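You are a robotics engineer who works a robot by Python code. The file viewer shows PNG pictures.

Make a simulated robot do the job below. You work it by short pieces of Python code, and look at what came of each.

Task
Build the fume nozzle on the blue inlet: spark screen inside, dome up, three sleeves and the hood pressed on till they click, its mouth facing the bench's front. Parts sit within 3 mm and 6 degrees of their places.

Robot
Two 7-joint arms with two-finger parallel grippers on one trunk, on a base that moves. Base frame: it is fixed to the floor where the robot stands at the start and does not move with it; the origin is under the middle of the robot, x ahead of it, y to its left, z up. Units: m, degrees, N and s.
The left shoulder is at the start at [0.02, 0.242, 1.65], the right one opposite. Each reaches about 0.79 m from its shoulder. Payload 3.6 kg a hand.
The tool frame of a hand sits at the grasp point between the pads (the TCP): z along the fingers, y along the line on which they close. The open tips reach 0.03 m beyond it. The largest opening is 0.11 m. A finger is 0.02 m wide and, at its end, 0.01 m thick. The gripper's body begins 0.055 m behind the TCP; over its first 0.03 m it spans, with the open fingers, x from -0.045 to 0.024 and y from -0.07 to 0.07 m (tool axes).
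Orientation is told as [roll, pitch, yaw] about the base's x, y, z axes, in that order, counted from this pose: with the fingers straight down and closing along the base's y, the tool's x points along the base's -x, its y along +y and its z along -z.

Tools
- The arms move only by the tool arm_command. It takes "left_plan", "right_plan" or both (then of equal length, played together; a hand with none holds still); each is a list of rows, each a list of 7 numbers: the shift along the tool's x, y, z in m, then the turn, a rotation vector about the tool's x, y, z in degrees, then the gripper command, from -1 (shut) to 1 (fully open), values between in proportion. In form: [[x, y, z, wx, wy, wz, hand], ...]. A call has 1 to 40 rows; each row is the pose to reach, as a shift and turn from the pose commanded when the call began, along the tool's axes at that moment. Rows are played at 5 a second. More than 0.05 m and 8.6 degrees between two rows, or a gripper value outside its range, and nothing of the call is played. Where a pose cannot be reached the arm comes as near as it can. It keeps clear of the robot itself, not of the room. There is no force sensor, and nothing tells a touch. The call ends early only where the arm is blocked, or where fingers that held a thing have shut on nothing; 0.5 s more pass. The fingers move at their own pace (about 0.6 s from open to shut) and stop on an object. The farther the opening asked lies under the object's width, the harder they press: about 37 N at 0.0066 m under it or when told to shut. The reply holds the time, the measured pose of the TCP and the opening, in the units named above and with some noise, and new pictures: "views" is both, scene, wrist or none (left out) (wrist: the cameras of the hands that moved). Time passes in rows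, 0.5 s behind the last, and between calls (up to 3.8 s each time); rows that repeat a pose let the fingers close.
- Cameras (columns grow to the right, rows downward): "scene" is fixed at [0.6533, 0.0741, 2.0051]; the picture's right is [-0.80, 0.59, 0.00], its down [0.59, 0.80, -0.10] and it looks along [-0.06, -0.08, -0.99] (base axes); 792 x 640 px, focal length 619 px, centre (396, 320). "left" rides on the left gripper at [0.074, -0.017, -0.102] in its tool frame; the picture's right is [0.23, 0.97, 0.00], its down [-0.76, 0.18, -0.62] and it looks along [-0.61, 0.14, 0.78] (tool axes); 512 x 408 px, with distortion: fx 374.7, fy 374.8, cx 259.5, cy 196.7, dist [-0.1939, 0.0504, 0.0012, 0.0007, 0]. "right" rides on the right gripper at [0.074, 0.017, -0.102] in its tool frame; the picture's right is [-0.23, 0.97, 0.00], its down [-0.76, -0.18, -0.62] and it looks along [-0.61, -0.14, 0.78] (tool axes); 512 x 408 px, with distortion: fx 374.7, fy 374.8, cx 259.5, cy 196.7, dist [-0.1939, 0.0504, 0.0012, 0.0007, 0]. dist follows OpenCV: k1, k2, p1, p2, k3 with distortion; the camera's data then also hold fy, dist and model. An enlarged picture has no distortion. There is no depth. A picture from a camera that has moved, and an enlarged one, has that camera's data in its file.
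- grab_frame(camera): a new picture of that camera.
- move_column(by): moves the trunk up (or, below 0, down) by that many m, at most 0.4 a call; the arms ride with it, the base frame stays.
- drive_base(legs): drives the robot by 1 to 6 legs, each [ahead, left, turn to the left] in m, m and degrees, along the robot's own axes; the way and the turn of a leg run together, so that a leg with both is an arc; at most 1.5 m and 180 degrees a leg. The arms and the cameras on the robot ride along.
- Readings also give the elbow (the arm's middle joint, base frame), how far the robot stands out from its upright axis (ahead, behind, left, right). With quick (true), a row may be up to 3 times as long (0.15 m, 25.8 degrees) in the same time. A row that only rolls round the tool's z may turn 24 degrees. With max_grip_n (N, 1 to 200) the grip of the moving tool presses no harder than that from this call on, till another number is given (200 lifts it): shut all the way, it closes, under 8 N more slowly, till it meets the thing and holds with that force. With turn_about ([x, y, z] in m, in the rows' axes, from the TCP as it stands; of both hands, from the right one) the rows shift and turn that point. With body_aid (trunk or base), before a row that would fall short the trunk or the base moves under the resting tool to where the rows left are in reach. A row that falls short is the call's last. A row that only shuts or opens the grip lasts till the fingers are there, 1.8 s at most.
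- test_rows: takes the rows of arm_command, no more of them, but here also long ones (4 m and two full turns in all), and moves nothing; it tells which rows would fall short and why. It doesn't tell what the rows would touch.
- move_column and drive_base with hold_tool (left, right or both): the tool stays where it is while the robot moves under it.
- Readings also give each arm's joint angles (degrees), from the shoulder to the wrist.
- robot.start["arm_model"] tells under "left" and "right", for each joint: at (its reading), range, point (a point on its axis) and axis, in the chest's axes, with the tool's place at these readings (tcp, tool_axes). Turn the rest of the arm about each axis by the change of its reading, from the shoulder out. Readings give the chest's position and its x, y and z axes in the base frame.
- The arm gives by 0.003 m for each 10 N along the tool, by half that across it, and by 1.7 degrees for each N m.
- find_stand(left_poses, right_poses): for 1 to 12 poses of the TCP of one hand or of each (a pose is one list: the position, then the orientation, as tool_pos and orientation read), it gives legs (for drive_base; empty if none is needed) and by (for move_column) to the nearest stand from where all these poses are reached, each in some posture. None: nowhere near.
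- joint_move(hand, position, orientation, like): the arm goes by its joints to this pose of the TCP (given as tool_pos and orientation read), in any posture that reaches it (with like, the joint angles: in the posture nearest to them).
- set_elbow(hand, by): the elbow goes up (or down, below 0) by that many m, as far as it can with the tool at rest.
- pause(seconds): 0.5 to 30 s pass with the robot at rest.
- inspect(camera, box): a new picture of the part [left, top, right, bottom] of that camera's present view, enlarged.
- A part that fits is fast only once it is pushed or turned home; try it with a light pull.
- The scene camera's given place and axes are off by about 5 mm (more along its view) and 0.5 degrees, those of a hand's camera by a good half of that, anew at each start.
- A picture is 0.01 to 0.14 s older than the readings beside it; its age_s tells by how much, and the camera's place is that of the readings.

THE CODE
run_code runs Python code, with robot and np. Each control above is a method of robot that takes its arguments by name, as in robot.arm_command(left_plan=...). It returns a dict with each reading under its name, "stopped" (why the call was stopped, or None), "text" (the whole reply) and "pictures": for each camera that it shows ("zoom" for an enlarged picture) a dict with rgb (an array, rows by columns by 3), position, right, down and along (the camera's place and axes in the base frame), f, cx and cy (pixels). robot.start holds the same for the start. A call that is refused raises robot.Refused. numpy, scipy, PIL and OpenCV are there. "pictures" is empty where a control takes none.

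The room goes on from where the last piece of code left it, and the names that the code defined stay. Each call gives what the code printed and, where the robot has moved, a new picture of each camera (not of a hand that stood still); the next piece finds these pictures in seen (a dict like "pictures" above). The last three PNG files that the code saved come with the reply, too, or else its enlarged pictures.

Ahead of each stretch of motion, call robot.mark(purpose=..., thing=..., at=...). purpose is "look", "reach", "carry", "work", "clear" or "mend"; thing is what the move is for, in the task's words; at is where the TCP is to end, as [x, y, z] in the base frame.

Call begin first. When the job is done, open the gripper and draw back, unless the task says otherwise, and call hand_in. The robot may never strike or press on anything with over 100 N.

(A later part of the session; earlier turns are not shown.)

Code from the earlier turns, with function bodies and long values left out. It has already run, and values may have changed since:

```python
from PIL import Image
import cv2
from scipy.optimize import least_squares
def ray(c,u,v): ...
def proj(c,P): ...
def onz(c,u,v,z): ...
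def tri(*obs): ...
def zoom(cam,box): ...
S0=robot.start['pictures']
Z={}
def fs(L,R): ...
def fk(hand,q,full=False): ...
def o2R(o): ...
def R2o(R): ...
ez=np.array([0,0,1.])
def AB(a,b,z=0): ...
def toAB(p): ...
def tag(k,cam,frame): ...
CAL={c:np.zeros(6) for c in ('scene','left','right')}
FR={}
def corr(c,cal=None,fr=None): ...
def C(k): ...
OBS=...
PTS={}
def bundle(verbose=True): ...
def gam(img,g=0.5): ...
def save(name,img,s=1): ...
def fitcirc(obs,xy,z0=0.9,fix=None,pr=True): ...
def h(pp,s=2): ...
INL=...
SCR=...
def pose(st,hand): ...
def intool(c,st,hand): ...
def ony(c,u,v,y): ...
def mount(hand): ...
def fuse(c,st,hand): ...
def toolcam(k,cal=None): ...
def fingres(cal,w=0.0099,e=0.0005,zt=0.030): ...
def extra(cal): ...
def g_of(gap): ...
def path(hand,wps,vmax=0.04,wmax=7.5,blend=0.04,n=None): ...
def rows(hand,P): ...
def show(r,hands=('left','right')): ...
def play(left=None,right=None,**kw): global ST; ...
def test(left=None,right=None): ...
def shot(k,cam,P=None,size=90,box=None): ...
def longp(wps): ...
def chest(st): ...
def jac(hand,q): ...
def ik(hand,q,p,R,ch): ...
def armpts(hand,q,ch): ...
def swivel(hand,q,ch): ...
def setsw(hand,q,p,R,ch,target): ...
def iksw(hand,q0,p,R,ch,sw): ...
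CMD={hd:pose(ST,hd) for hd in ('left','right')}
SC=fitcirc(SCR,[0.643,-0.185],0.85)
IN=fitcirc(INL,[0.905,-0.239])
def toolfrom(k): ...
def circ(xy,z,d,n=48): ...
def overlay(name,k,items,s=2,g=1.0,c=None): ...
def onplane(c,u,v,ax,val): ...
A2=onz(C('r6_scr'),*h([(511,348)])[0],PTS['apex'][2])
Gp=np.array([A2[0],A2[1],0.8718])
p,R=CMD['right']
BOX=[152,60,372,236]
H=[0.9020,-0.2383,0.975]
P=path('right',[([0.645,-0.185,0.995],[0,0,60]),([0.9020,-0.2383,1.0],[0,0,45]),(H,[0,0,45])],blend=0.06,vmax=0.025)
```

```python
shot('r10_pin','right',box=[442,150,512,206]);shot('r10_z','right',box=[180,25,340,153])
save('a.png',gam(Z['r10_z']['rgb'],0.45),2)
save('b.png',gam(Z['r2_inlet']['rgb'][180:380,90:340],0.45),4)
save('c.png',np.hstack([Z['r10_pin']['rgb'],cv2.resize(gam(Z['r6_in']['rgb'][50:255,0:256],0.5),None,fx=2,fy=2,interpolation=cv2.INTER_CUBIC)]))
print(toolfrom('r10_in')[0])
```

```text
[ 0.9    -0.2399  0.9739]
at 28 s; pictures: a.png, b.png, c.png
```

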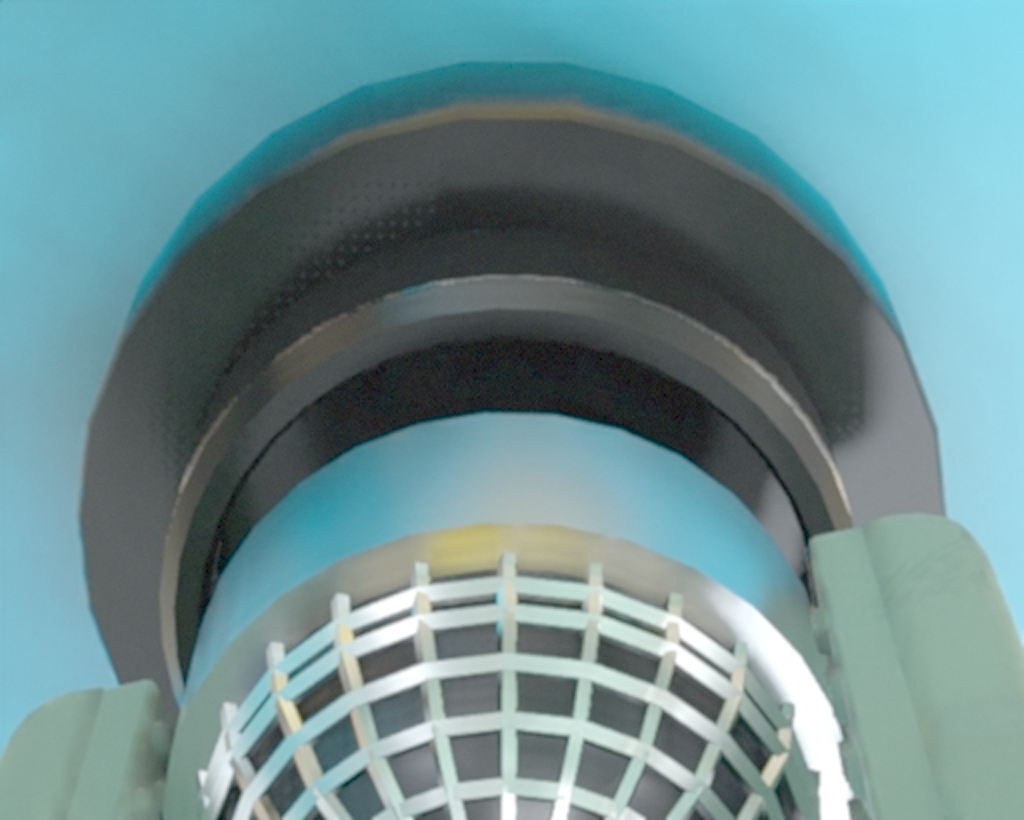

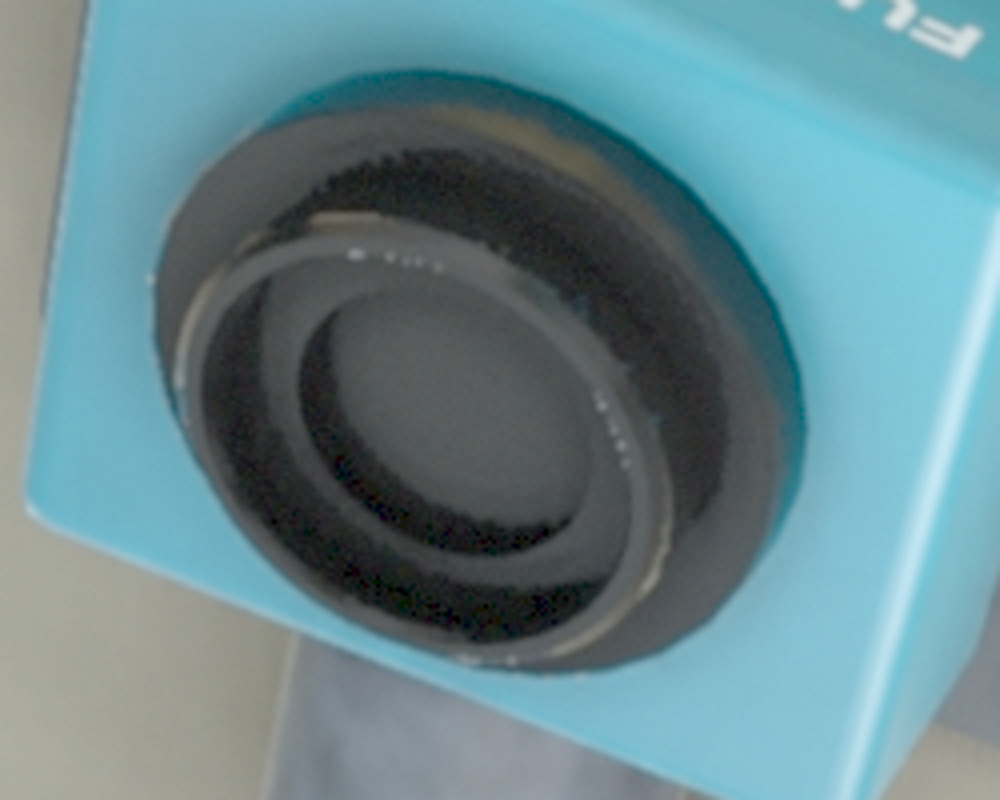

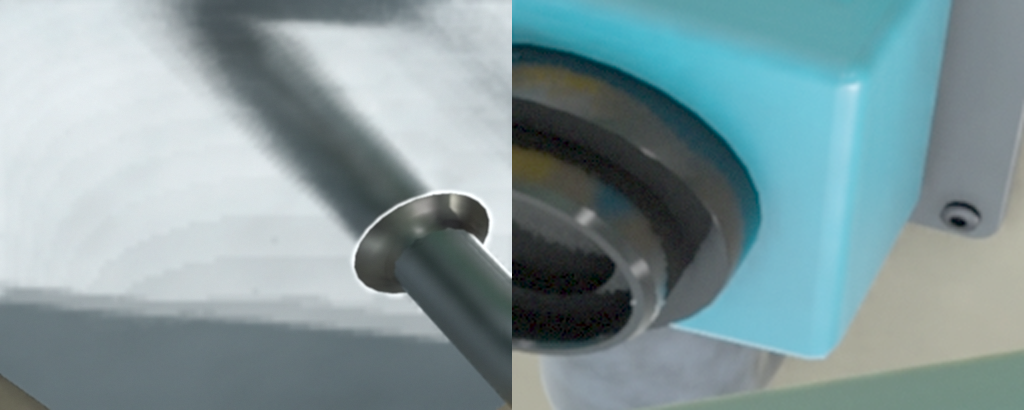

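```python
def off(pp,s,u0,v0): return [(u+u0,v+v0) for u,v in h(pp,s)]
INL['rim_in']+=[('r10_z',h([(218,550),(245,478),(300,415),(400,357),(510,337),(620,355),(715,408),(770,465),(806,535)])),
 ('r2_inlet',off([(201,385),(225,305),(290,262),(360,255),(440,268),(600,400),(628,465),(620,570),(560,630),(470,642),(350,595),(250,500)],4,90,180)),
 ('r6_in',off([(0,208),(60,225),(110,265),(120,300),(100,332),(45,343)],2,0,50))]
INL['ledge_in']+=[('r2_inlet',off([(335,315),(298,385),(330,475),(400,535),(480,557),(545,543),(575,512)],4,90,180))]
INL['flange_top']+=[('r10_z',h([(80,520),(95,405),(200,235),(340,150),(510,120),(680,155),(830,255),(925,400),(944,500)])),('r2_inlet',off([(153,310),(200,180),(350,112),(560,672),(700,625),(775,480)],4,90,180))]
INL['flange_bot']+=[('r10_z',h([(165,245),(270,135),(400,77),(510,62),(620,74),(750,133),(860,248)])),('r2_inlet',off([(430,68),(560,95),(680,180),(770,300),(805,430)],4,90,180)),('r6_in',off([(10,47),(100,65),(190,120),(245,205)],2,0,50))]
OBS['pin2'].append(('r10_pin',422,243))
SCRobs=SCR
GRP={'inlet':INL,'scr':SCR};CIR={'inlet':IN,'scr':SC}
def bundle(verbose=False):
    names=[n for n in OBS if len(OBS[n])>1]
    keys={k for n in names for k,_,_ in OBS[n]}|{k for g in GRP for n in GRP[g] for k,_ in GRP[g][n]}
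    frames=sorted({Z[k]['frame'] for k in keys}-{'s'});cams=['scene','left','right']
    x0=np.concatenate([CAL[c] for c in cams]+[FR.get(f,np.zeros(6)) for f in frames]+[PTS[n] if n in PTS else tri(*[(C(k),u,v) for k,u,v in OBS[n]])[0] for n in names]+[np.concatenate([CIR[g]['xy']]+[CIR[g][n] for n in GRP[g]]) for g in GRP])
    def un(x):
        cal={c:x[6*i:6*i+6] for i,c in enumerate(cams)};o=18
        fr={f:x[o+6*i:o+6*i+6] for i,f in enumerate(frames)};o+=6*len(frames)
        P={n:x[o+3*i:o+3*i+3] for i,n in enumerate(names)};o+=3*len(names);G={}
        for g in GRP:
            G[g]={}
            for n in ['xy']+list(GRP[g]): G[g][n]=x[o:o+2];o+=2
        return cal,fr,P,G
    def f(x):
        cal,fr,P,G=un(x);cc={k:corr(Z[k],cal,fr) for k in keys};r=[]
        sg={k:0.6+0.15*cc[k]['f']/(619 if Z[k]['cam']=='scene' else 375) for k in keys}
        for n in names:
            for k,u,v in OBS[n]: r+=list((proj(cc[k],P[n])[0]-[u,v])/sg[k])
        for g in GRP:
            for n in GRP[g]:
                zz,rad=G[g][n]
                for k,pp in GRP[g][n]:
                    c=cc[k];pp=np.array(pp,float);d=c['along']+np.outer((pp[:,0]-c['cx'])/c['f'],c['right'])+np.outer((pp[:,1]-c['cy'])/c['f'],c['down'])
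                    t=(zz-c['position'][2])/d[:,2];p=c['position']+d*t[:,None]
                    r+=list((np.hypot(*(p[:,:2]-G[g]['xy']).T)-rad)/t*c['f']/sg[k]/1.3)
        r+=list(cal['scene']/[.005,.005,.01,.009,.009,.009])
        for c in cams[1:]: r+=list(cal[c]/[.003,.003,.005,.005,.005,.005])
        for g in frames: r+=list(fr[g]/[.0005,.0005,.0005,.001,.001,.001])
        r+=list(extra(cal))
        return np.array(r)
    s=least_squares(f,x0,x_scale=0.001,max_nfev=4)
    cal,fr,P,G=un(s.x);CAL.update(cal);FR.update(fr);PTS.update(P);CIR.update(G)
    sd=np.sqrt(np.diag(np.linalg.inv(s.jac.T@s.jac)));cs,_,Ps,Gs=un(sd)
    print('cost',round(s.cost,1),len(s.fun))
    for c in cams: print(c,np.round(cal[c][:3]*1e3,1),np.round(np.degrees(cal[c][3:]),2),'sd',np.round(cs[c][:3]*1e3,1),np.round(np.degrees(cs[c][3:]),2))
    for g in G: print(g,G[g]['xy'],(Gs[g]['xy']*1e3).round(1),{n:(round(G[g][n][0].item(),4),round(G[g][n][1].item()*2e3,1)) for n in GRP[g]})
    if verbose:
        for n in names: print(n,P[n],np.round(Ps[n]*1e3,1),[np.round(np.linalg.norm(proj(C(k),P[n])[0]-[u,v]),1).item() for k,u,v in OBS[n]])
import time;t0=time.time();bundle(True);print(time.time()-t0)
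def fitpart(c,obs,pts=(),x0=(0,0,0.03),up=-1,tilt=True):
    """obs: [(height over the part's bottom, radius, pixels)], gives bottom centre and tilt in the frame of c"""
    def f(x):
        ax=np.array([x[3],x[4],up]);ax=ax/np.linalg.norm(ax);r=[]
        for hh,rad,pp in obs:
            cen=x[:3]+ax*hh
            for p in pp:
                o,d=ray(c,*p);q=o+d*((cen-o)@ax)/(d@ax);r.append((np.linalg.norm(q-cen)-rad)*1e3)
        for hh,p in pts:
            o,d=ray(c,*p);r+=list(np.cross(x[:3]+ax*hh-o,d)*2e3)
        return np.r_[r,x[3:]*(5 if tilt else 1e4)]
    s=least_squares(f,np.r_[x0,0,0],x_scale=0.001);print('part',s.x[:3],'tilt',np.degrees(s.x[3:]).round(2),'rms',np.sqrt(np.mean(s.fun**2)).round(2));return s.x
S_=CIR['scr'];hs=S_['top'][0]-S_['bot'][0];ha=PTS['apex'][2]-S_['bot'][0]
ob=[(hs,S_['top'][1],h([(270,575),(330,450),(410,398),(500,384),(590,398),(680,455),(733,590),(680,706),(322,706)])),(0,S_['top'][1],h([(500,309),(410,329),(340,378),(300,440),(590,326),(660,378)]))]
x=fitpart(toolcam('r10_in'),ob,[(ha,h([(501,706)])[0])]);xs=fitpart(toolcam('r10_in'),ob,[(ha,h([(501,706)])[0])],tilt=False)
p,R=toolfrom('r10_in');print(p,R2o(R),'ring bottom',p+R@xs[:3])
```

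```text
cost 100.9 364
scene [  0.4  -4.1 -15.6] [ 0.31 -0.17  0.62] sd [3.  3.4 1.6] [0.17 0.15 0.07]
left [-1.5  0.3 -3.4] [-0.09  0.35  0.14] sd [0.3 0.5 1. ] [0.09 0.08 0.05]
right [0.  0.2 0.2] [ 0.1  -0.03 -0.02] sd [0.2 0.5 1. ] [0.07 0.07 0.05]
inlet [ 0.9014 -0.2386] [0.5 0.4] {'rim_in': (0.9275, 45.1), 'ledge_in': (0.9203, 31.6), 'flange_top': (0.9148, 66.9), 'flange_bot': (0.902, 67.4)}
scr [ 0.6396 -0.1852] [0.4 0.4] {'top': (0.8557, 43.6), 'bot': (0.8386, 43.5)}
lb1 [0.5726 0.0458 0.8526] [0.5 0.5 1.4] [0.6, 0.3, 0.4]
lb2 [0.5194 0.1602 0.8524] [0.6 0.6 1.5] [0.6, 0.2, 0.3]
lb3 [0.6063 0.2008 0.853 ] [0.7 0.7 1.7] [0.1, 0.1]
lb4 [0.6596 0.0862 0.853 ] [0.6 0.7 1.7] [0.5, 0.2]
apex [ 0.6396 -0.1853  0.8722] [0.4 0.4 1.1] [1.0, 0.5, 0.3, 0.1, 0.2]
ib1 [ 0.8812 -0.3143  0.8474] [0.6 0.5 1.4] [1.0, 0.4, 0.2, 0.2, 0.4]
ib2 [ 0.8306 -0.2054  0.848 ] [0.5 0.5 1.2] [0.2, 0.2, 0.3, 0.4, 0.4, 0.3]
ib3 [ 0.921  -0.163   0.8479] [0.7 0.5 1.4] [0.7, 0.1, 0.2, 0.3]
pin2 [ 0.8743 -0.0162  0.8423] [0.6 0.7 1.3] [0.7, 0.6, 0.3]
pin2t [0.8625 0.0322 0.9294] [0.7 0.7 1.6] [0.3, 0.2]
pin1 [ 0.7442 -0.129   0.8412] [0.5 0.5 1.2] [0.7, 1.1, 0.9, 0.6]
pin1t [ 0.7605 -0.1764  0.9292] [0.6 0.5 1.3] [0.7, 0.5, 0.2]
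apex2 [ 0.6322 -0.1772  0.8724] [0.4 0.4 1.2] [0.4, 2.0, 0.1]
1.3232614994049072
part [-0.0008 -0.0002  0.0348] tilt [0.43 0.14] rms 0.14
part [-0.0008 -0.0002  0.035 ] tilt [0. 0.] rms 0.15
[ 0.9004 -0.2394  0.9741] [-0.004   0.0633 44.92  ] ring bottom [ 0.9011 -0.239   0.9391]
at 28 s; pictures: none, as the robot has not moved
```

```python
CMD['right']=toolfrom('r10_in');p,R=CMD['right']
tgt=np.r_[CIR['inlet']['xy']-(R@xs[:3])[:2],0.9582]
r=play(right=[(np.r_[tgt[:2],z],R,-1.0) for z in (0.970,0.965,0.962,0.9595,0.9582)])
shot('r11_in','right',box=[142,20,382,212]);IN=CIR['inlet']
overlay('b.png','r11_in',[circ(IN['xy'],*(IN[n]*[1,2])) for n in ('rim_in','flange_top','flange_bot')],g=0.6);print(toolfrom('r11_in')[0])
```

```text
t 29.4 stopped None chest [0.4339, -0.3305, 1.3068]
right [0.9023, -0.2382, 0.9584] [0.1, 0.2, 44.8] gap 0.0424 q [68.8, 11.1, -80.2, 71.0, 98.5, -104.6, 63.0] elbow [0.802, -0.512, 1.1818] | cmd [ 0.9007 -0.239   0.9582] [-0.    0.06 44.92]
[ 0.9028 -0.2386  0.959 ]
at 29 s; pictures: scene, right, b.png
```

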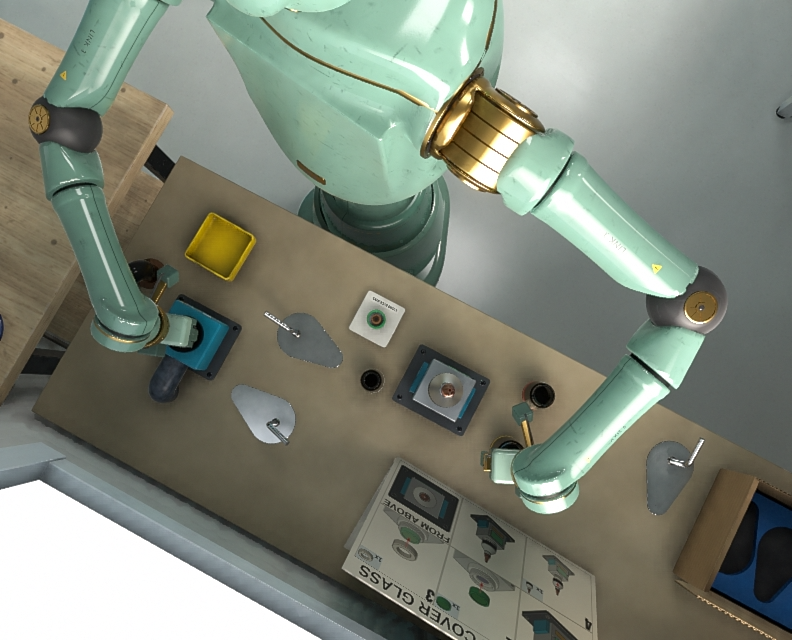

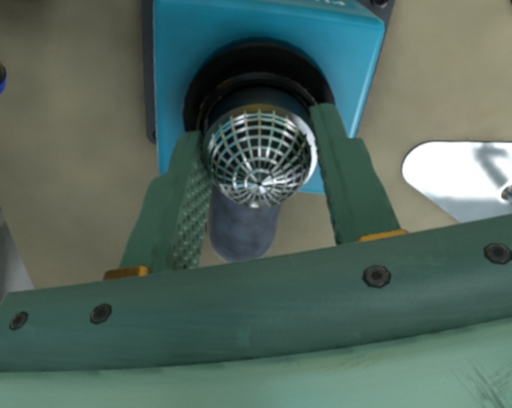

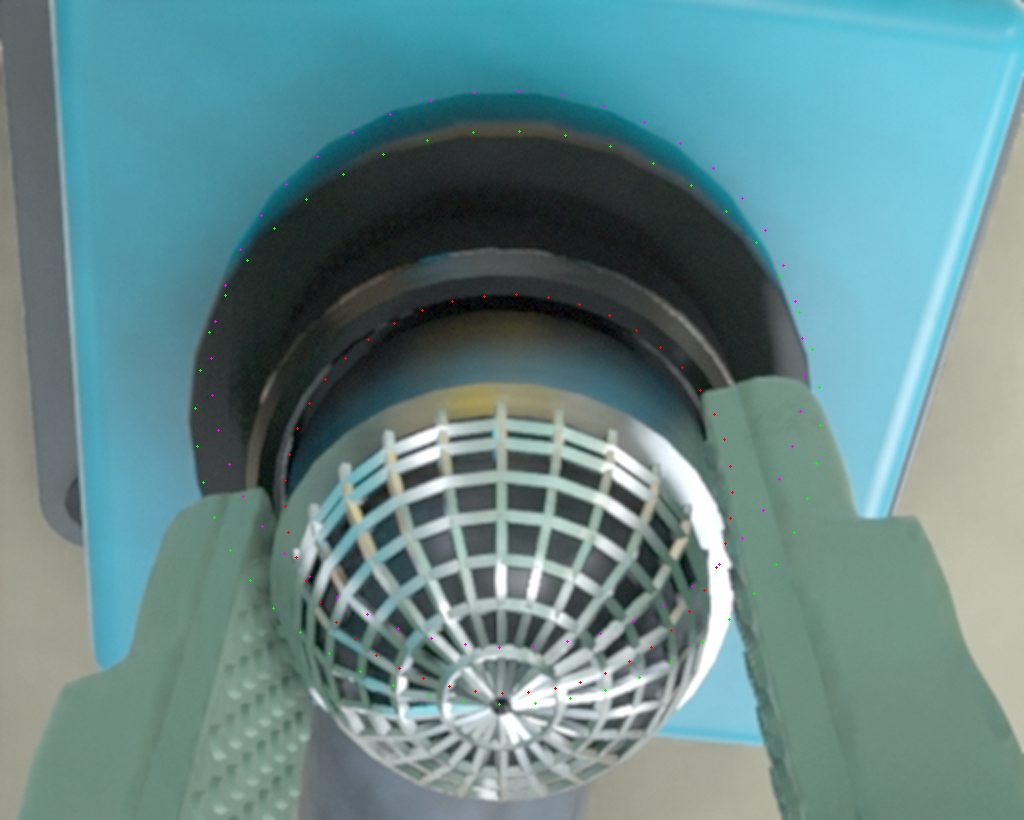

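```python
shot('r11_z','right',box=[180,35,340,163]);save('a.png',gam(Z['r11_z']['rgb'],0.45),2)
ob=[(hs,S_['top'][1],h([(330,450),(410,398),(500,384),(590,398),(680,455),(680,706),(322,706)])),(0,S_['top'][1],h([(500,309),(410,329),(340,378),(300,440),(590,326),(660,378)]))]
xs=fitpart(toolcam('r10_in'),ob,[(ha,h([(501,706)])[0])],tilt=False)
print(toolfrom('r7_scr')[0],toolfrom('r8_scr')[0])
for zb in (0.0327,0.034): print(onplane(toolcam('r10_in'),*h([(501,706)])[0],2,zb-ha))
shot('s_in3','scene',box=[160,310,220,359])
save('b.png',gam(Z['s_in3']['rgb'],0.6))
```

```text
part [-0.0008 -0.0002  0.035 ] tilt [0. 0.] rms 0.16
[ 0.6328 -0.1775  0.8713] [ 0.6317 -0.1773  0.8721]
[ 0.0008  0.0001 -0.0009]
[-0.0001 -0.0001  0.0004]
at 29 s; pictures: a.png, b.png
```

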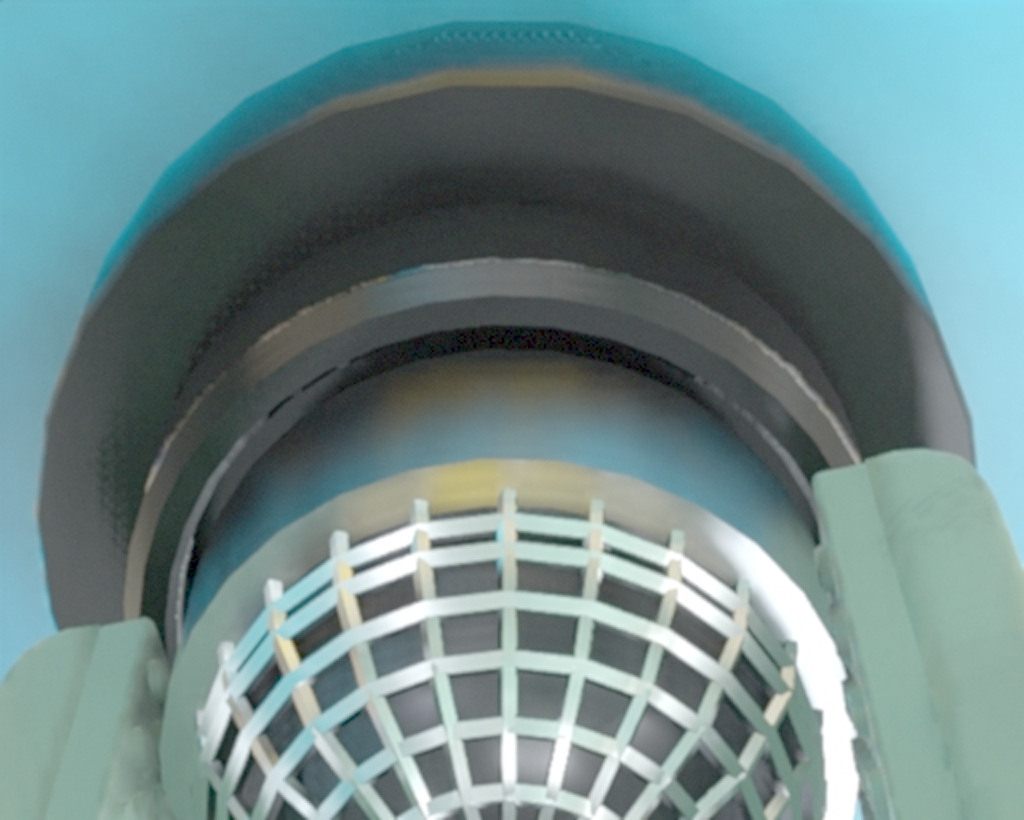

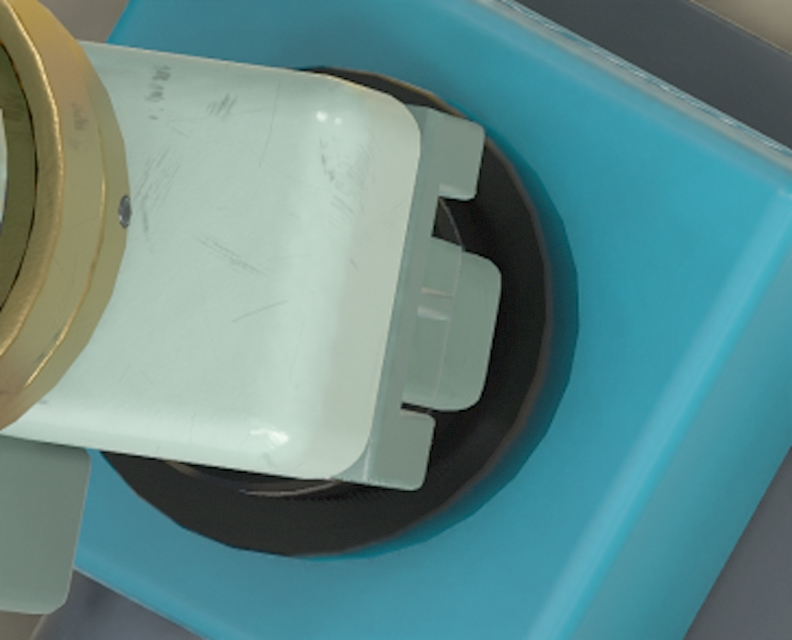

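```python
p,R=CMD['right'];cdir=R@np.array([0.974,0.226,0]);rt=C('r11_z')['right']
d=cdir*0.0012-rt*0.0004;print(d)
r=play(right=[(p+d,R,-1.0),(p+d-ez*0.001,R,-1.0),(p+d-ez*0.0025,R,-1.0)])
shot('r12_z','right',box=[180,35,340,163]);save('a.png',gam(Z['r12_z']['rgb'],0.45),2);print(toolfrom('r12_z')[0])
```

```text
[-0.0008 -0.001   0.    ]
t 30.3 stopped None chest [0.4333, -0.3308, 1.3069]
right [0.902, -0.2401, 0.9577] [0.1, 0.1, 44.8] gap 0.0424 q [68.6, 11.3, -80.3, 71.3, 98.2, -104.4, 63.1] elbow [0.8008, -0.5093, 1.1797] | cmd [ 0.8999 -0.24    0.9557] [-0.    0.06 44.92]
[ 0.901  -0.2401  0.9574]
at 30 s; pictures: scene, a.png
```

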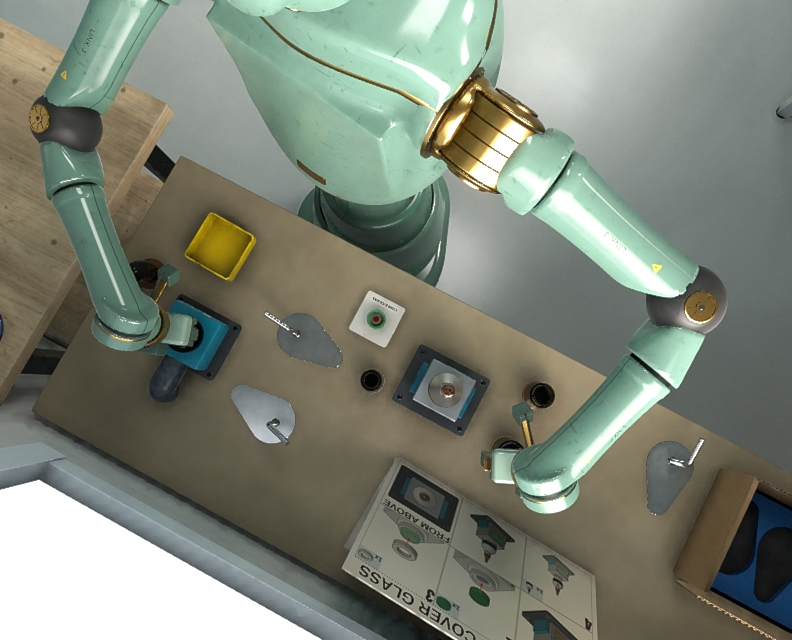

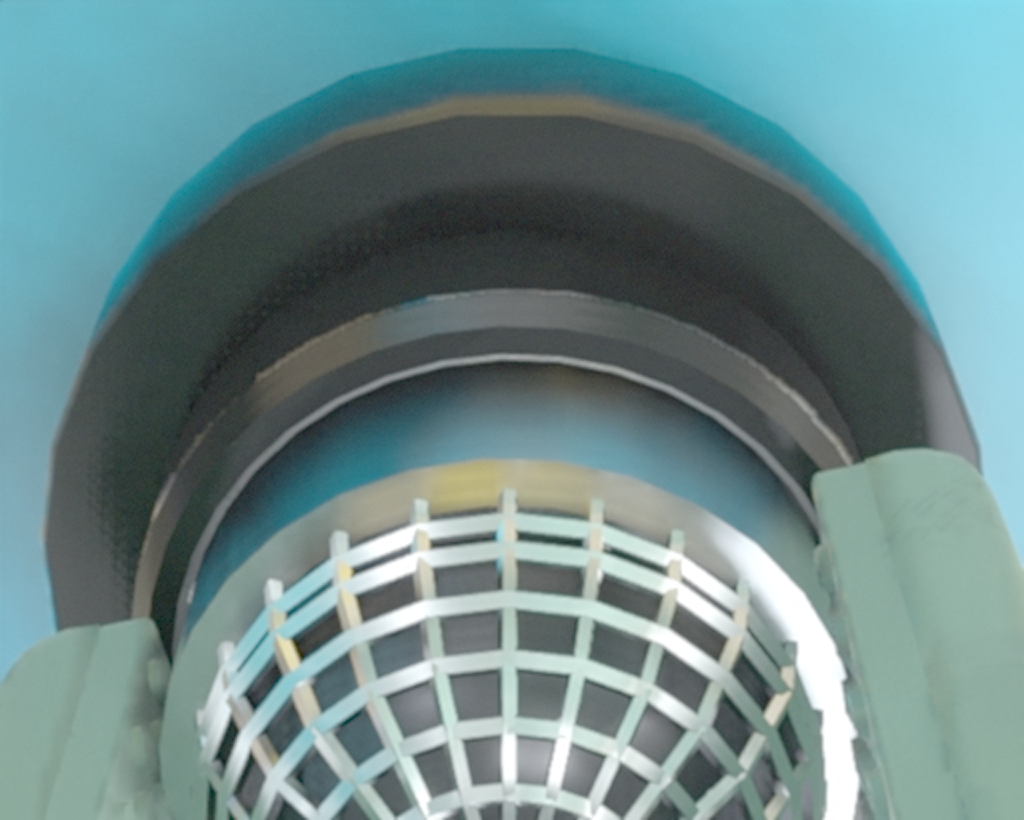

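```python
p,R=CMD['right']
WAIT=[0.81,-0.43,1.10]
robot.mark(purpose='clear',thing='spark screen',at=WAIT)
r=play(right=[(p+ez*0.0015,R,g_of(0.058))])
shot('r13_in','right',box=[142,20,382,212])
overlay('a.png','r13_in',[circ(IN['xy'],*(IN['rim_in']*[1,2])),circ(IN['xy'],IN['ledge_in'][0]+hs,0.0436),np.r_[IN['xy'],IN['ledge_in'][0]+ha]],g=0.6)
def vcam(hand,p,o):
    t,A=mount(hand);R=o2R(o);c=dict(S0[hand]);c['position']=np.array(p)+R@t;c['right'],c['down'],c['along']=(R@A).T;return c
for p_,o_ in ((WAIT,[0,-20,60]),([0.81,-0.43,1.15],[0,-15,55]),([0.82,-0.43,1.08],[0,-25,65])):
    c=vcam('right',p_,o_);print(c['position'],proj(c,[[*IN['xy'],z] for z in (0.915,0.975,1.035,1.1)]).round(0).tolist(),proj(c,[0.9,-0.385,0.9]))
    test(right=path('right',[([*IN['xy'],1.01],[0,0,45]),(p_,o_,1.0)]))
```

```text
t 31.0 stopped None chest [0.4338, -0.3306, 1.3068]
right [0.9019, -0.2402, 0.9574] [0.1, 0.2, 44.8] gap 0.0583 q [68.6, 11.3, -80.3, 71.5, 98.3, -104.4, 63.2] elbow [0.8008, -0.5093, 1.1797] | cmd [ 0.8999 -0.24    0.9572] [-0.    0.06 44.92]
[ 0.7429 -0.5118  1.1705] [[303.0, 143.0], [312.0, 190.0], [321.0, 245.0], [333.0, 316.0]] [[199.26    55.1731]]
9 every row is in reach
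[ 0.7398 -0.5003  1.2294] [[316.0, 129.0], [325.0, 168.0], [336.0, 215.0], [348.0, 277.0]] [[216.3958  48.3845]]
10 every row is in reach
[ 0.7579 -0.5226  1.1412] [[292.0, 135.0], [301.0, 186.0], [310.0, 246.0], [322.0, 319.0]] [[190.5931  40.5585]]
9 every row is in reach
at 31 s; pictures: scene, right, a.png
```

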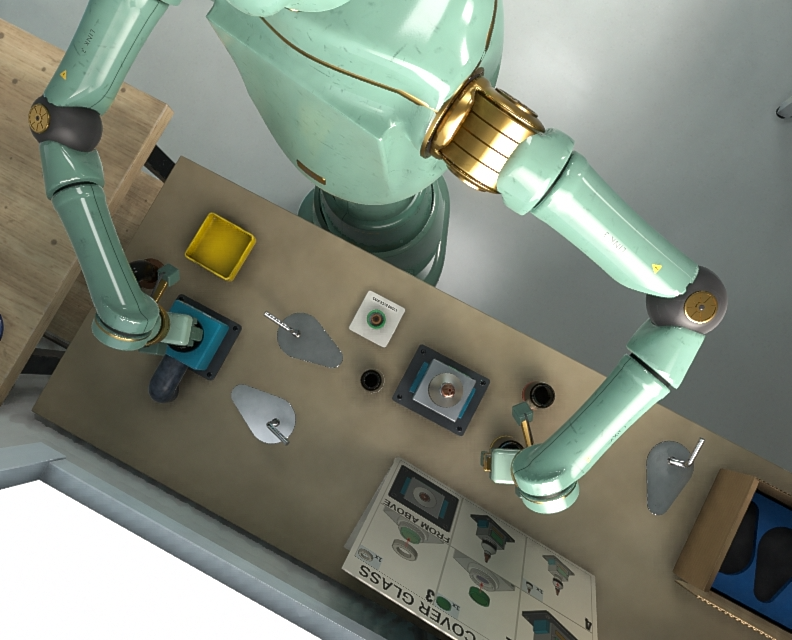

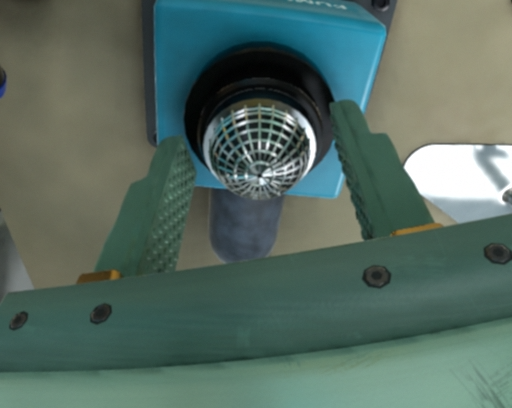

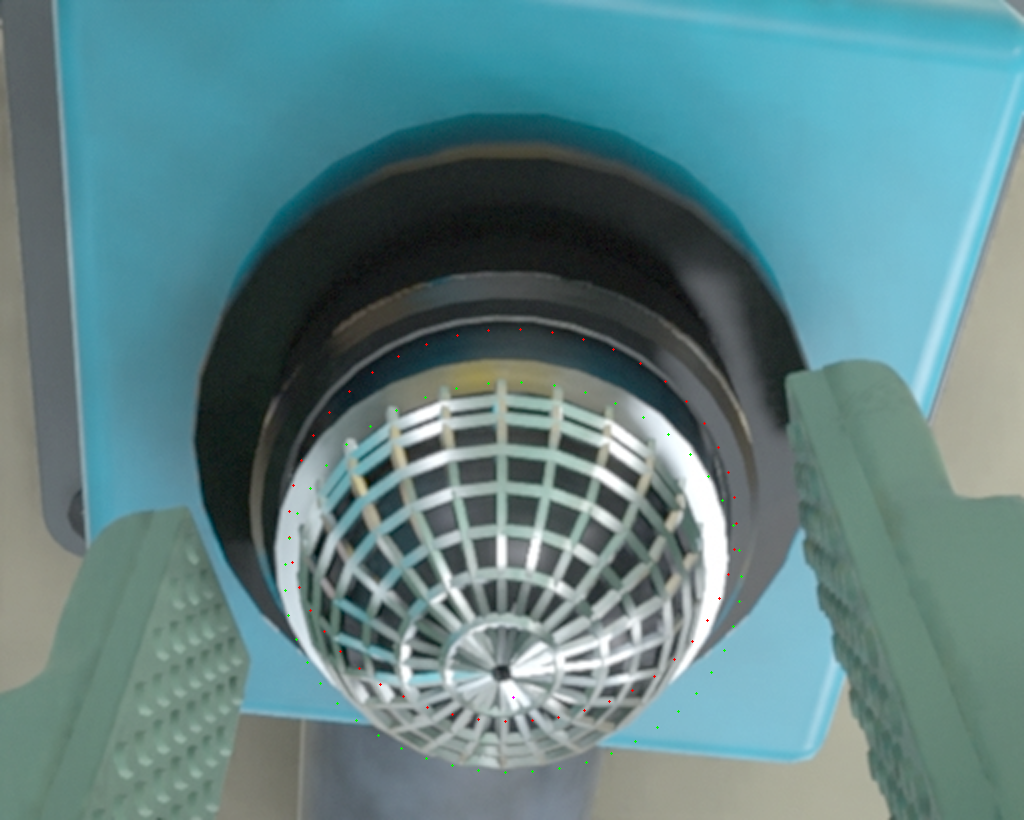

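```python
import os,json
print(sorted(os.listdir('.'))[:12])
im=Image.open('004_zoom.png');print(im.info)
im=Image.open('006_zoom.png');print(im.info)
save('a.png',gam(np.array(Image.open('004_zoom.png').convert('RGB'))[80:560,220:600],0.5),2)
save('b.png',gam(np.array(Image.open('006_zoom.png').convert('RGB'))[40:390,160:330],0.5),3)
save('c.png',np.hstack([cv2.resize(gam(Z['r2_laser']['rgb'][150:286,10:130],0.5),None,fx=6,fy=6,interpolation=cv2.INTER_CUBIC),cv2.resize(gam(Z['l1_wh']['rgb'][0:272,40:290],0.5),None,fx=3,fy=3,interpolation=cv2.INTER_CUBIC)]))
```

```text
['.link', '.mark', '.new', '.shown', 'a.png', 'b.png', 'c.png', 'now.json', 'pics', 'printed.txt']
Traceback (most recent call last):
  File "code38", line 4, in <module>
    im=Image.open('004_zoom.png');print(im.info)
FileNotFoundError: [Errno 2] No such file or directory: '004_zoom.png'
at 31 s; pictures: none, as the robot has not moved
```

```python
im=Image.open('pics/004_zoom.png');print(im.info)
im=Image.open('pics/006_zoom.png');print(im.info)
save('a.png',gam(np.array(Image.open('pics/004_zoom.png').convert('RGB'))[80:560,220:600],0.5),2)
save('b.png',gam(np.array(Image.open('pics/006_zoom.png').convert('RGB'))[40:390,160:330],0.5),3)
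save('c.png',np.hstack([cv2.resize(gam(Z['r2_laser']['rgb'][150:286,10:130],0.5),None,fx=6,fy=6,interpolation=cv2.INTER_CUBIC),cv2.resize(gam(Z['l1_wh']['rgb'][0:272,40:290],0.5),None,fx=3,fy=3,interpolation=cv2.INTER_CUBIC)]))
```

```text
{}
{}
at 31 s; pictures: a.png, b.png, c.png
```

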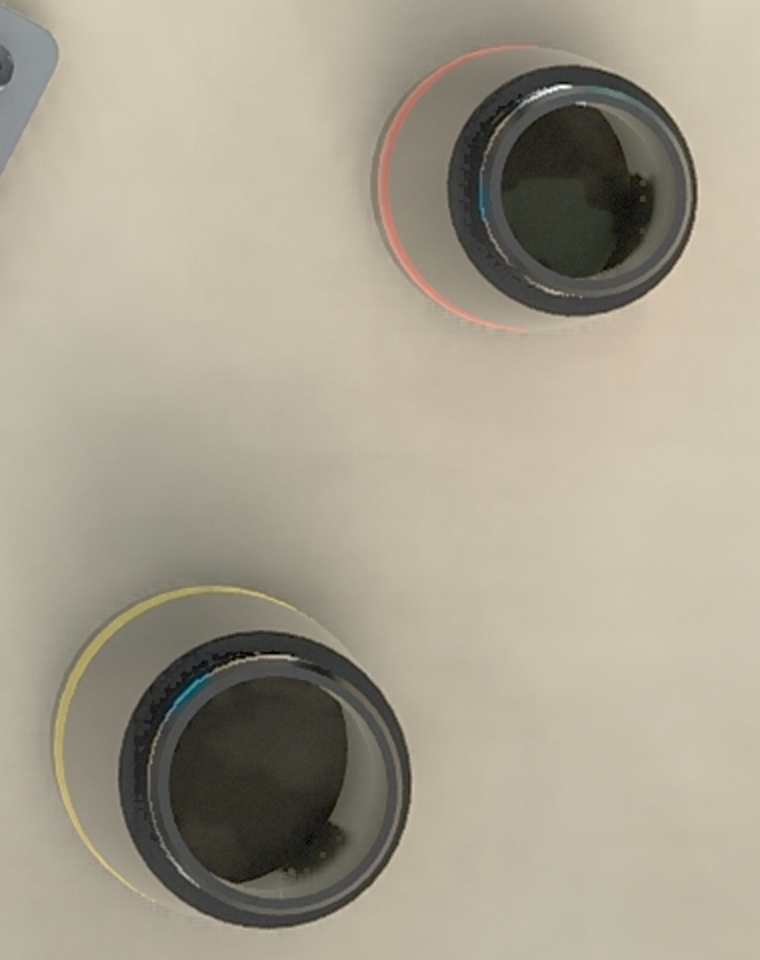

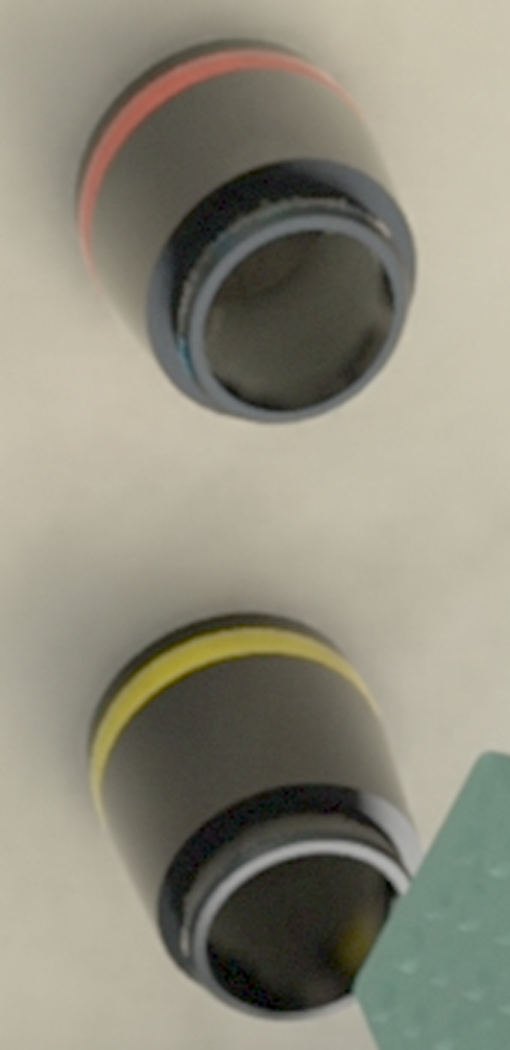

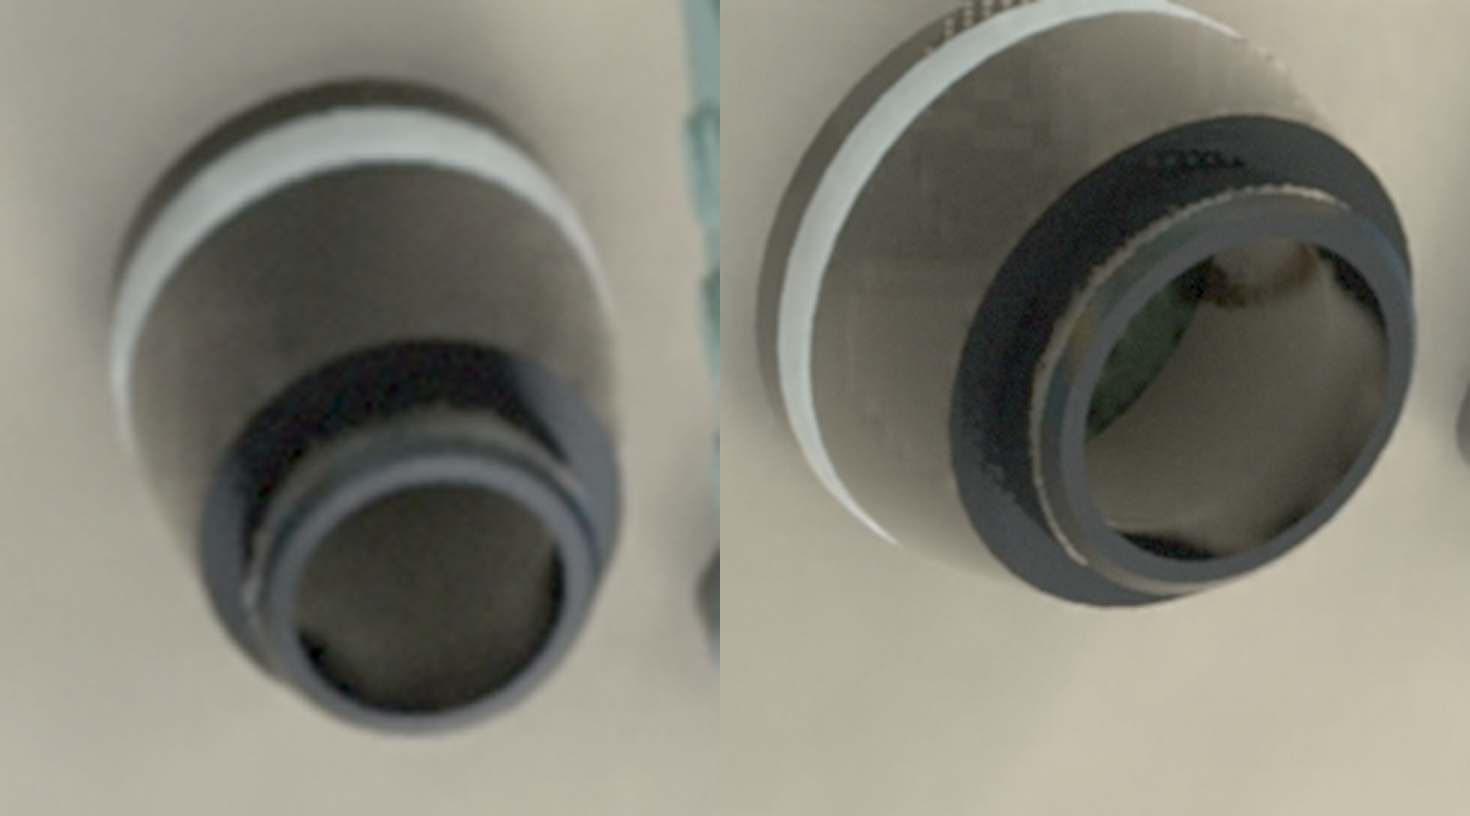

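```python
Z['s_sl']=zoom('scene',[460,360,580,490]);tag('s_sl','scene','s');Z['s_sl']['rgb']=np.array(Image.open('pics/004_zoom.png').convert('RGB'))
t=zoom('left',[300,30,420,200]);Z['l_sl']=dict(Z['l_laser']);Z['l_sl'].update(f=t['f'],cx=t['cx'],cy=t['cy'],rgb=np.array(Image.open('pics/006_zoom.png').convert('RGB')))
A=lambda pp:off(pp,2,220,80);B=lambda pp:off(pp,3,160,40);Cc=lambda pp:off(pp,6,10,150);D=lambda pp:off([(u-720,v) for u,v in pp],3,40,0)
GRP['yel']={'rim_in':[('l3_yel',h([(302,590),(335,478),(410,410),(510,386),(610,412),(668,460),(715,590),(655,720),(510,779),(362,722)])),('s_sl',A([(169,787),(278,676),(389,787),(278,898),(200,710),(357,865)])),('l_sl',B([(206,943),(245,880),(320,854),(390,893),(280,1010),(230,993)]))],
 'sh':[('l3_yel',h([(237,520),(265,405),(355,305),(510,260),(660,305),(745,400),(774,515),(762,598),(252,608)])),('s_sl',A([(119,779),(265,631),(411,779),(265,927),(162,675),(368,883)])),('l_sl',B([(160,910),(200,830),(300,786),(390,805)]))],
 'bot':[('l3_yel',h([(505,69),(400,90),(610,90)])),('l_sl',B([(245,614),(160,640),(105,705),(310,630)])),('s_sl',A([(50,735),(80,645)]))]}
GRP['red']={'rim_in':[('s_sl',A([(500,190),(587,103),(675,190),(587,279),(526,129),(649,252)])),('l_sl',B([(203,335),(240,262),(315,230),(393,295),(355,380),(280,408)]))],
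 'sh':[('s_sl',A([(448,190),(573,65),(697,190),(573,316),(485,102),(485,279)])),('l_sl',B([(147,305),(190,210),(305,159),(385,192),(415,270),(175,385)]))],
 'bot':[('l_sl',B([(235,40),(150,66),(90,145),(77,210)])),('s_sl',A([(371,188),(398,103)]))]}
GRP['wh']={'rim_in':[('s_wh',[(291,318),(382,227),(473,318),(382,409)]),('r2_laser',Cc([(293,612),(340,520),(440,480),(530,512),(562,580),(515,675),(415,713),(325,680)])),('l1_wh',D([(1084,455),(1130,325),(1280,238),(1365,280),(1388,345),(1335,480),(1200,560),(1110,527)]))],
 'sh':[('s_wh',[(245,318),(384,179),(523,318),(384,459)]),('r2_laser',Cc([(200,545),(260,415),(430,339),(570,390),(622,500)])),('l1_wh',D([(949,430),(1020,245),(1130,150),(1255,115),(1370,165),(1000,560),(1120,607)]))],
 'bot':[('r2_laser',Cc([(370,77),(240,110),(140,215),(490,108)])),('l1_wh',D([(757,310),(790,185),(860,90),(940,25)]))]}
for g,xy in (('yel',[0.565,0.286]),('red',[0.456,0.237]),('wh',[0.683,0.032])): CIR[g]=fitcirc(GRP[g],xy,0.88)
bundle();IN=CIR['inlet']
overlay('a.png','l3_yel',[circ(CIR['yel']['xy'],*(CIR['yel'][n]*[1,2])) for n in ('rim_in','sh','bot')],g=0.6)
```

```text
xy [0.5635 0.2876] rms mm 0.56 {'rim_in': (0.9151, 'dia', 38.2), 'sh': (0.902, 'dia', 52.3), 'bot': (0.8403, 'dia', 59.4)}
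xy [0.4524 0.2394] rms mm 0.22 {'rim_in': (0.906, 'dia', 31.2), 'sh': (0.8936, 'dia', 45.4), 'bot': (0.8379, 'dia', 51.4)}
xy [0.6829 0.0309] rms mm 0.27 {'rim_in': (0.8977, 'dia', 24.4), 'sh': (0.8856, 'dia', 38.6), 'bot': (0.8375, 'dia', 44.1)}
cost 118.1 494
scene [  0.   -4.5 -16.5] [ 0.29 -0.14  0.63] sd [2.7 3.1 1.3] [0.15 0.13 0.06]
left [-1.5  0.3 -3.7] [-0.12  0.36  0.15] sd [0.3 0.5 1. ] [0.09 0.08 0.05]
right [ 0.   0.1 -0.1] [ 0.08 -0.03 -0.02] sd [0.2 0.5 1. ] [0.07 0.07 0.05]
inlet [ 0.9014 -0.2386] [0.5 0.4] {'rim_in': (0.9277, 45.1), 'ledge_in': (0.9205, 31.6), 'flange_top': (0.915, 66.9), 'flange_bot': (0.9022, 67.4)}
scr [ 0.6396 -0.1851] [0.4 0.4] {'top': (0.8558, 43.6), 'bot': (0.8388, 43.6)}
yel [0.5634 0.2875] [0.5 0.6] {'rim_in': (0.9154, 38.4), 'sh': (0.9027, 52.5), 'bot': (0.8422, 60.3)}
red [0.4523 0.2397] [0.5 0.6] {'rim_in': (0.9064, 31.2), 'sh': (0.894, 45.4), 'bot': (0.8382, 51.4)}
wh [0.6829 0.0311] [0.4 0.5] {'rim_in': (0.8979, 24.6), 'sh': (0.8857, 38.7), 'bot': (0.8385, 44.7)}
at 31 s; pictures: a.png
```

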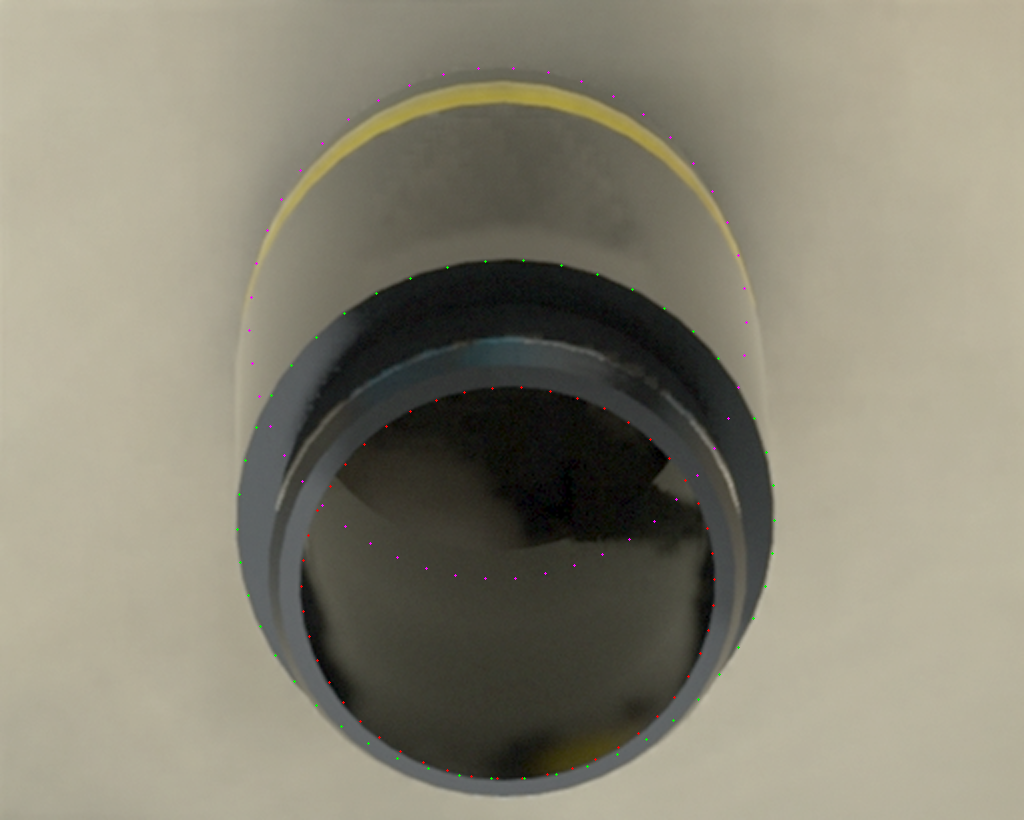

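```python
WAIT=[0.81,-0.43,1.11]
robot.mark(purpose='clear',thing='spark screen',at=WAIT)
r=play(right=path('right',[([0.9,-0.24,1.02],[0,0,45],g_of(0.07)),(WAIT,[0,-22,60],1.0)],vmax=0.035))
shot('r14_in','right',P=[*IN['xy'],0.93],size=100)
shot('r14_hood','right',P=[0.92,-0.375,0.89],size=190)
shot('l14_yel','left',box=[180,0,350,140])
pa,Ra=toolfrom('l14_yel');pb,Rb=toolfrom('l3_yel');print(pa,pb)
a=cv2.cvtColor(Z['l3_yel']['rgb'],cv2.COLOR_RGB2GRAY).astype(np.float32);b=cv2.cvtColor(Z['l14_yel']['rgb'],cv2.COLOR_RGB2GRAY).astype(np.float32)
print(cv2.phaseCorrelate(a,b))
CMD['left']=(pa,Ra)
ZB=0.8386
Gy=np.r_[CIR['yel']['xy'],ZB+0.034]
robot.mark(purpose='reach',thing='largest sleeve (yellow band)',at=[float(v) for v in Gy])
r=play(left=path('left',[(Gy,[0,0,50],g_of(0.078))],vmax=0.03))
shot('l15_yel','left',box=[112,50,412,290])
def sleeve(g,xy=None,zb=None):
    c=CIR[g];xy=c['xy'] if xy is None else xy;d=0 if zb is None else zb-ZB
    return [circ(xy,c[n][0]+d,2*c[n][1]) for n in ('rim_in','sh','bot')]
overlay('a.png','l15_yel',sleeve('yel'),g=0.6);print(toolfrom('l15_yel')[0])
save('b.png',gam(Z['r14_in']['rgb'],0.6),2);save('c.png',gam(Z['r14_hood']['rgb'],0.6),2)
```

```text
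t 33.7 stopped None chest [0.4338, -0.3306, 1.3071]
right [0.8099, -0.4309, 1.1104] [-0.5, -22.0, 60.4] gap 0.1085 q [65.8, 64.1, -63.7, 139.6, 101.5, -96.3, 57.6] elbow [0.7384, -0.7752, 1.2425] | cmd [ 0.81 -0.43  1.11] [  0. -22.  60.]
[0.5667 0.2856 0.9851] [0.5656 0.2869 0.9855]
((-1.394281471562067, 3.822673606686351), 0.9440638836197279)
t 35.3 stopped None chest [0.4338, -0.3308, 1.3071]
left [0.5637, 0.2871, 0.8715] [0.1, -0.2, 49.7] gap 0.0779 q [-2.5, 66.4, -12.7, 83.5, 91.0, -82.7, 56.2] elbow [0.3183, 0.1813, 1.1713] | cmd [0.5634 0.2875 0.8726] [ 0.  0. 50.]
[0.5637 0.287  0.8729]
at 35 s; pictures: scene, right, left, a.png, b.png, c.png
```

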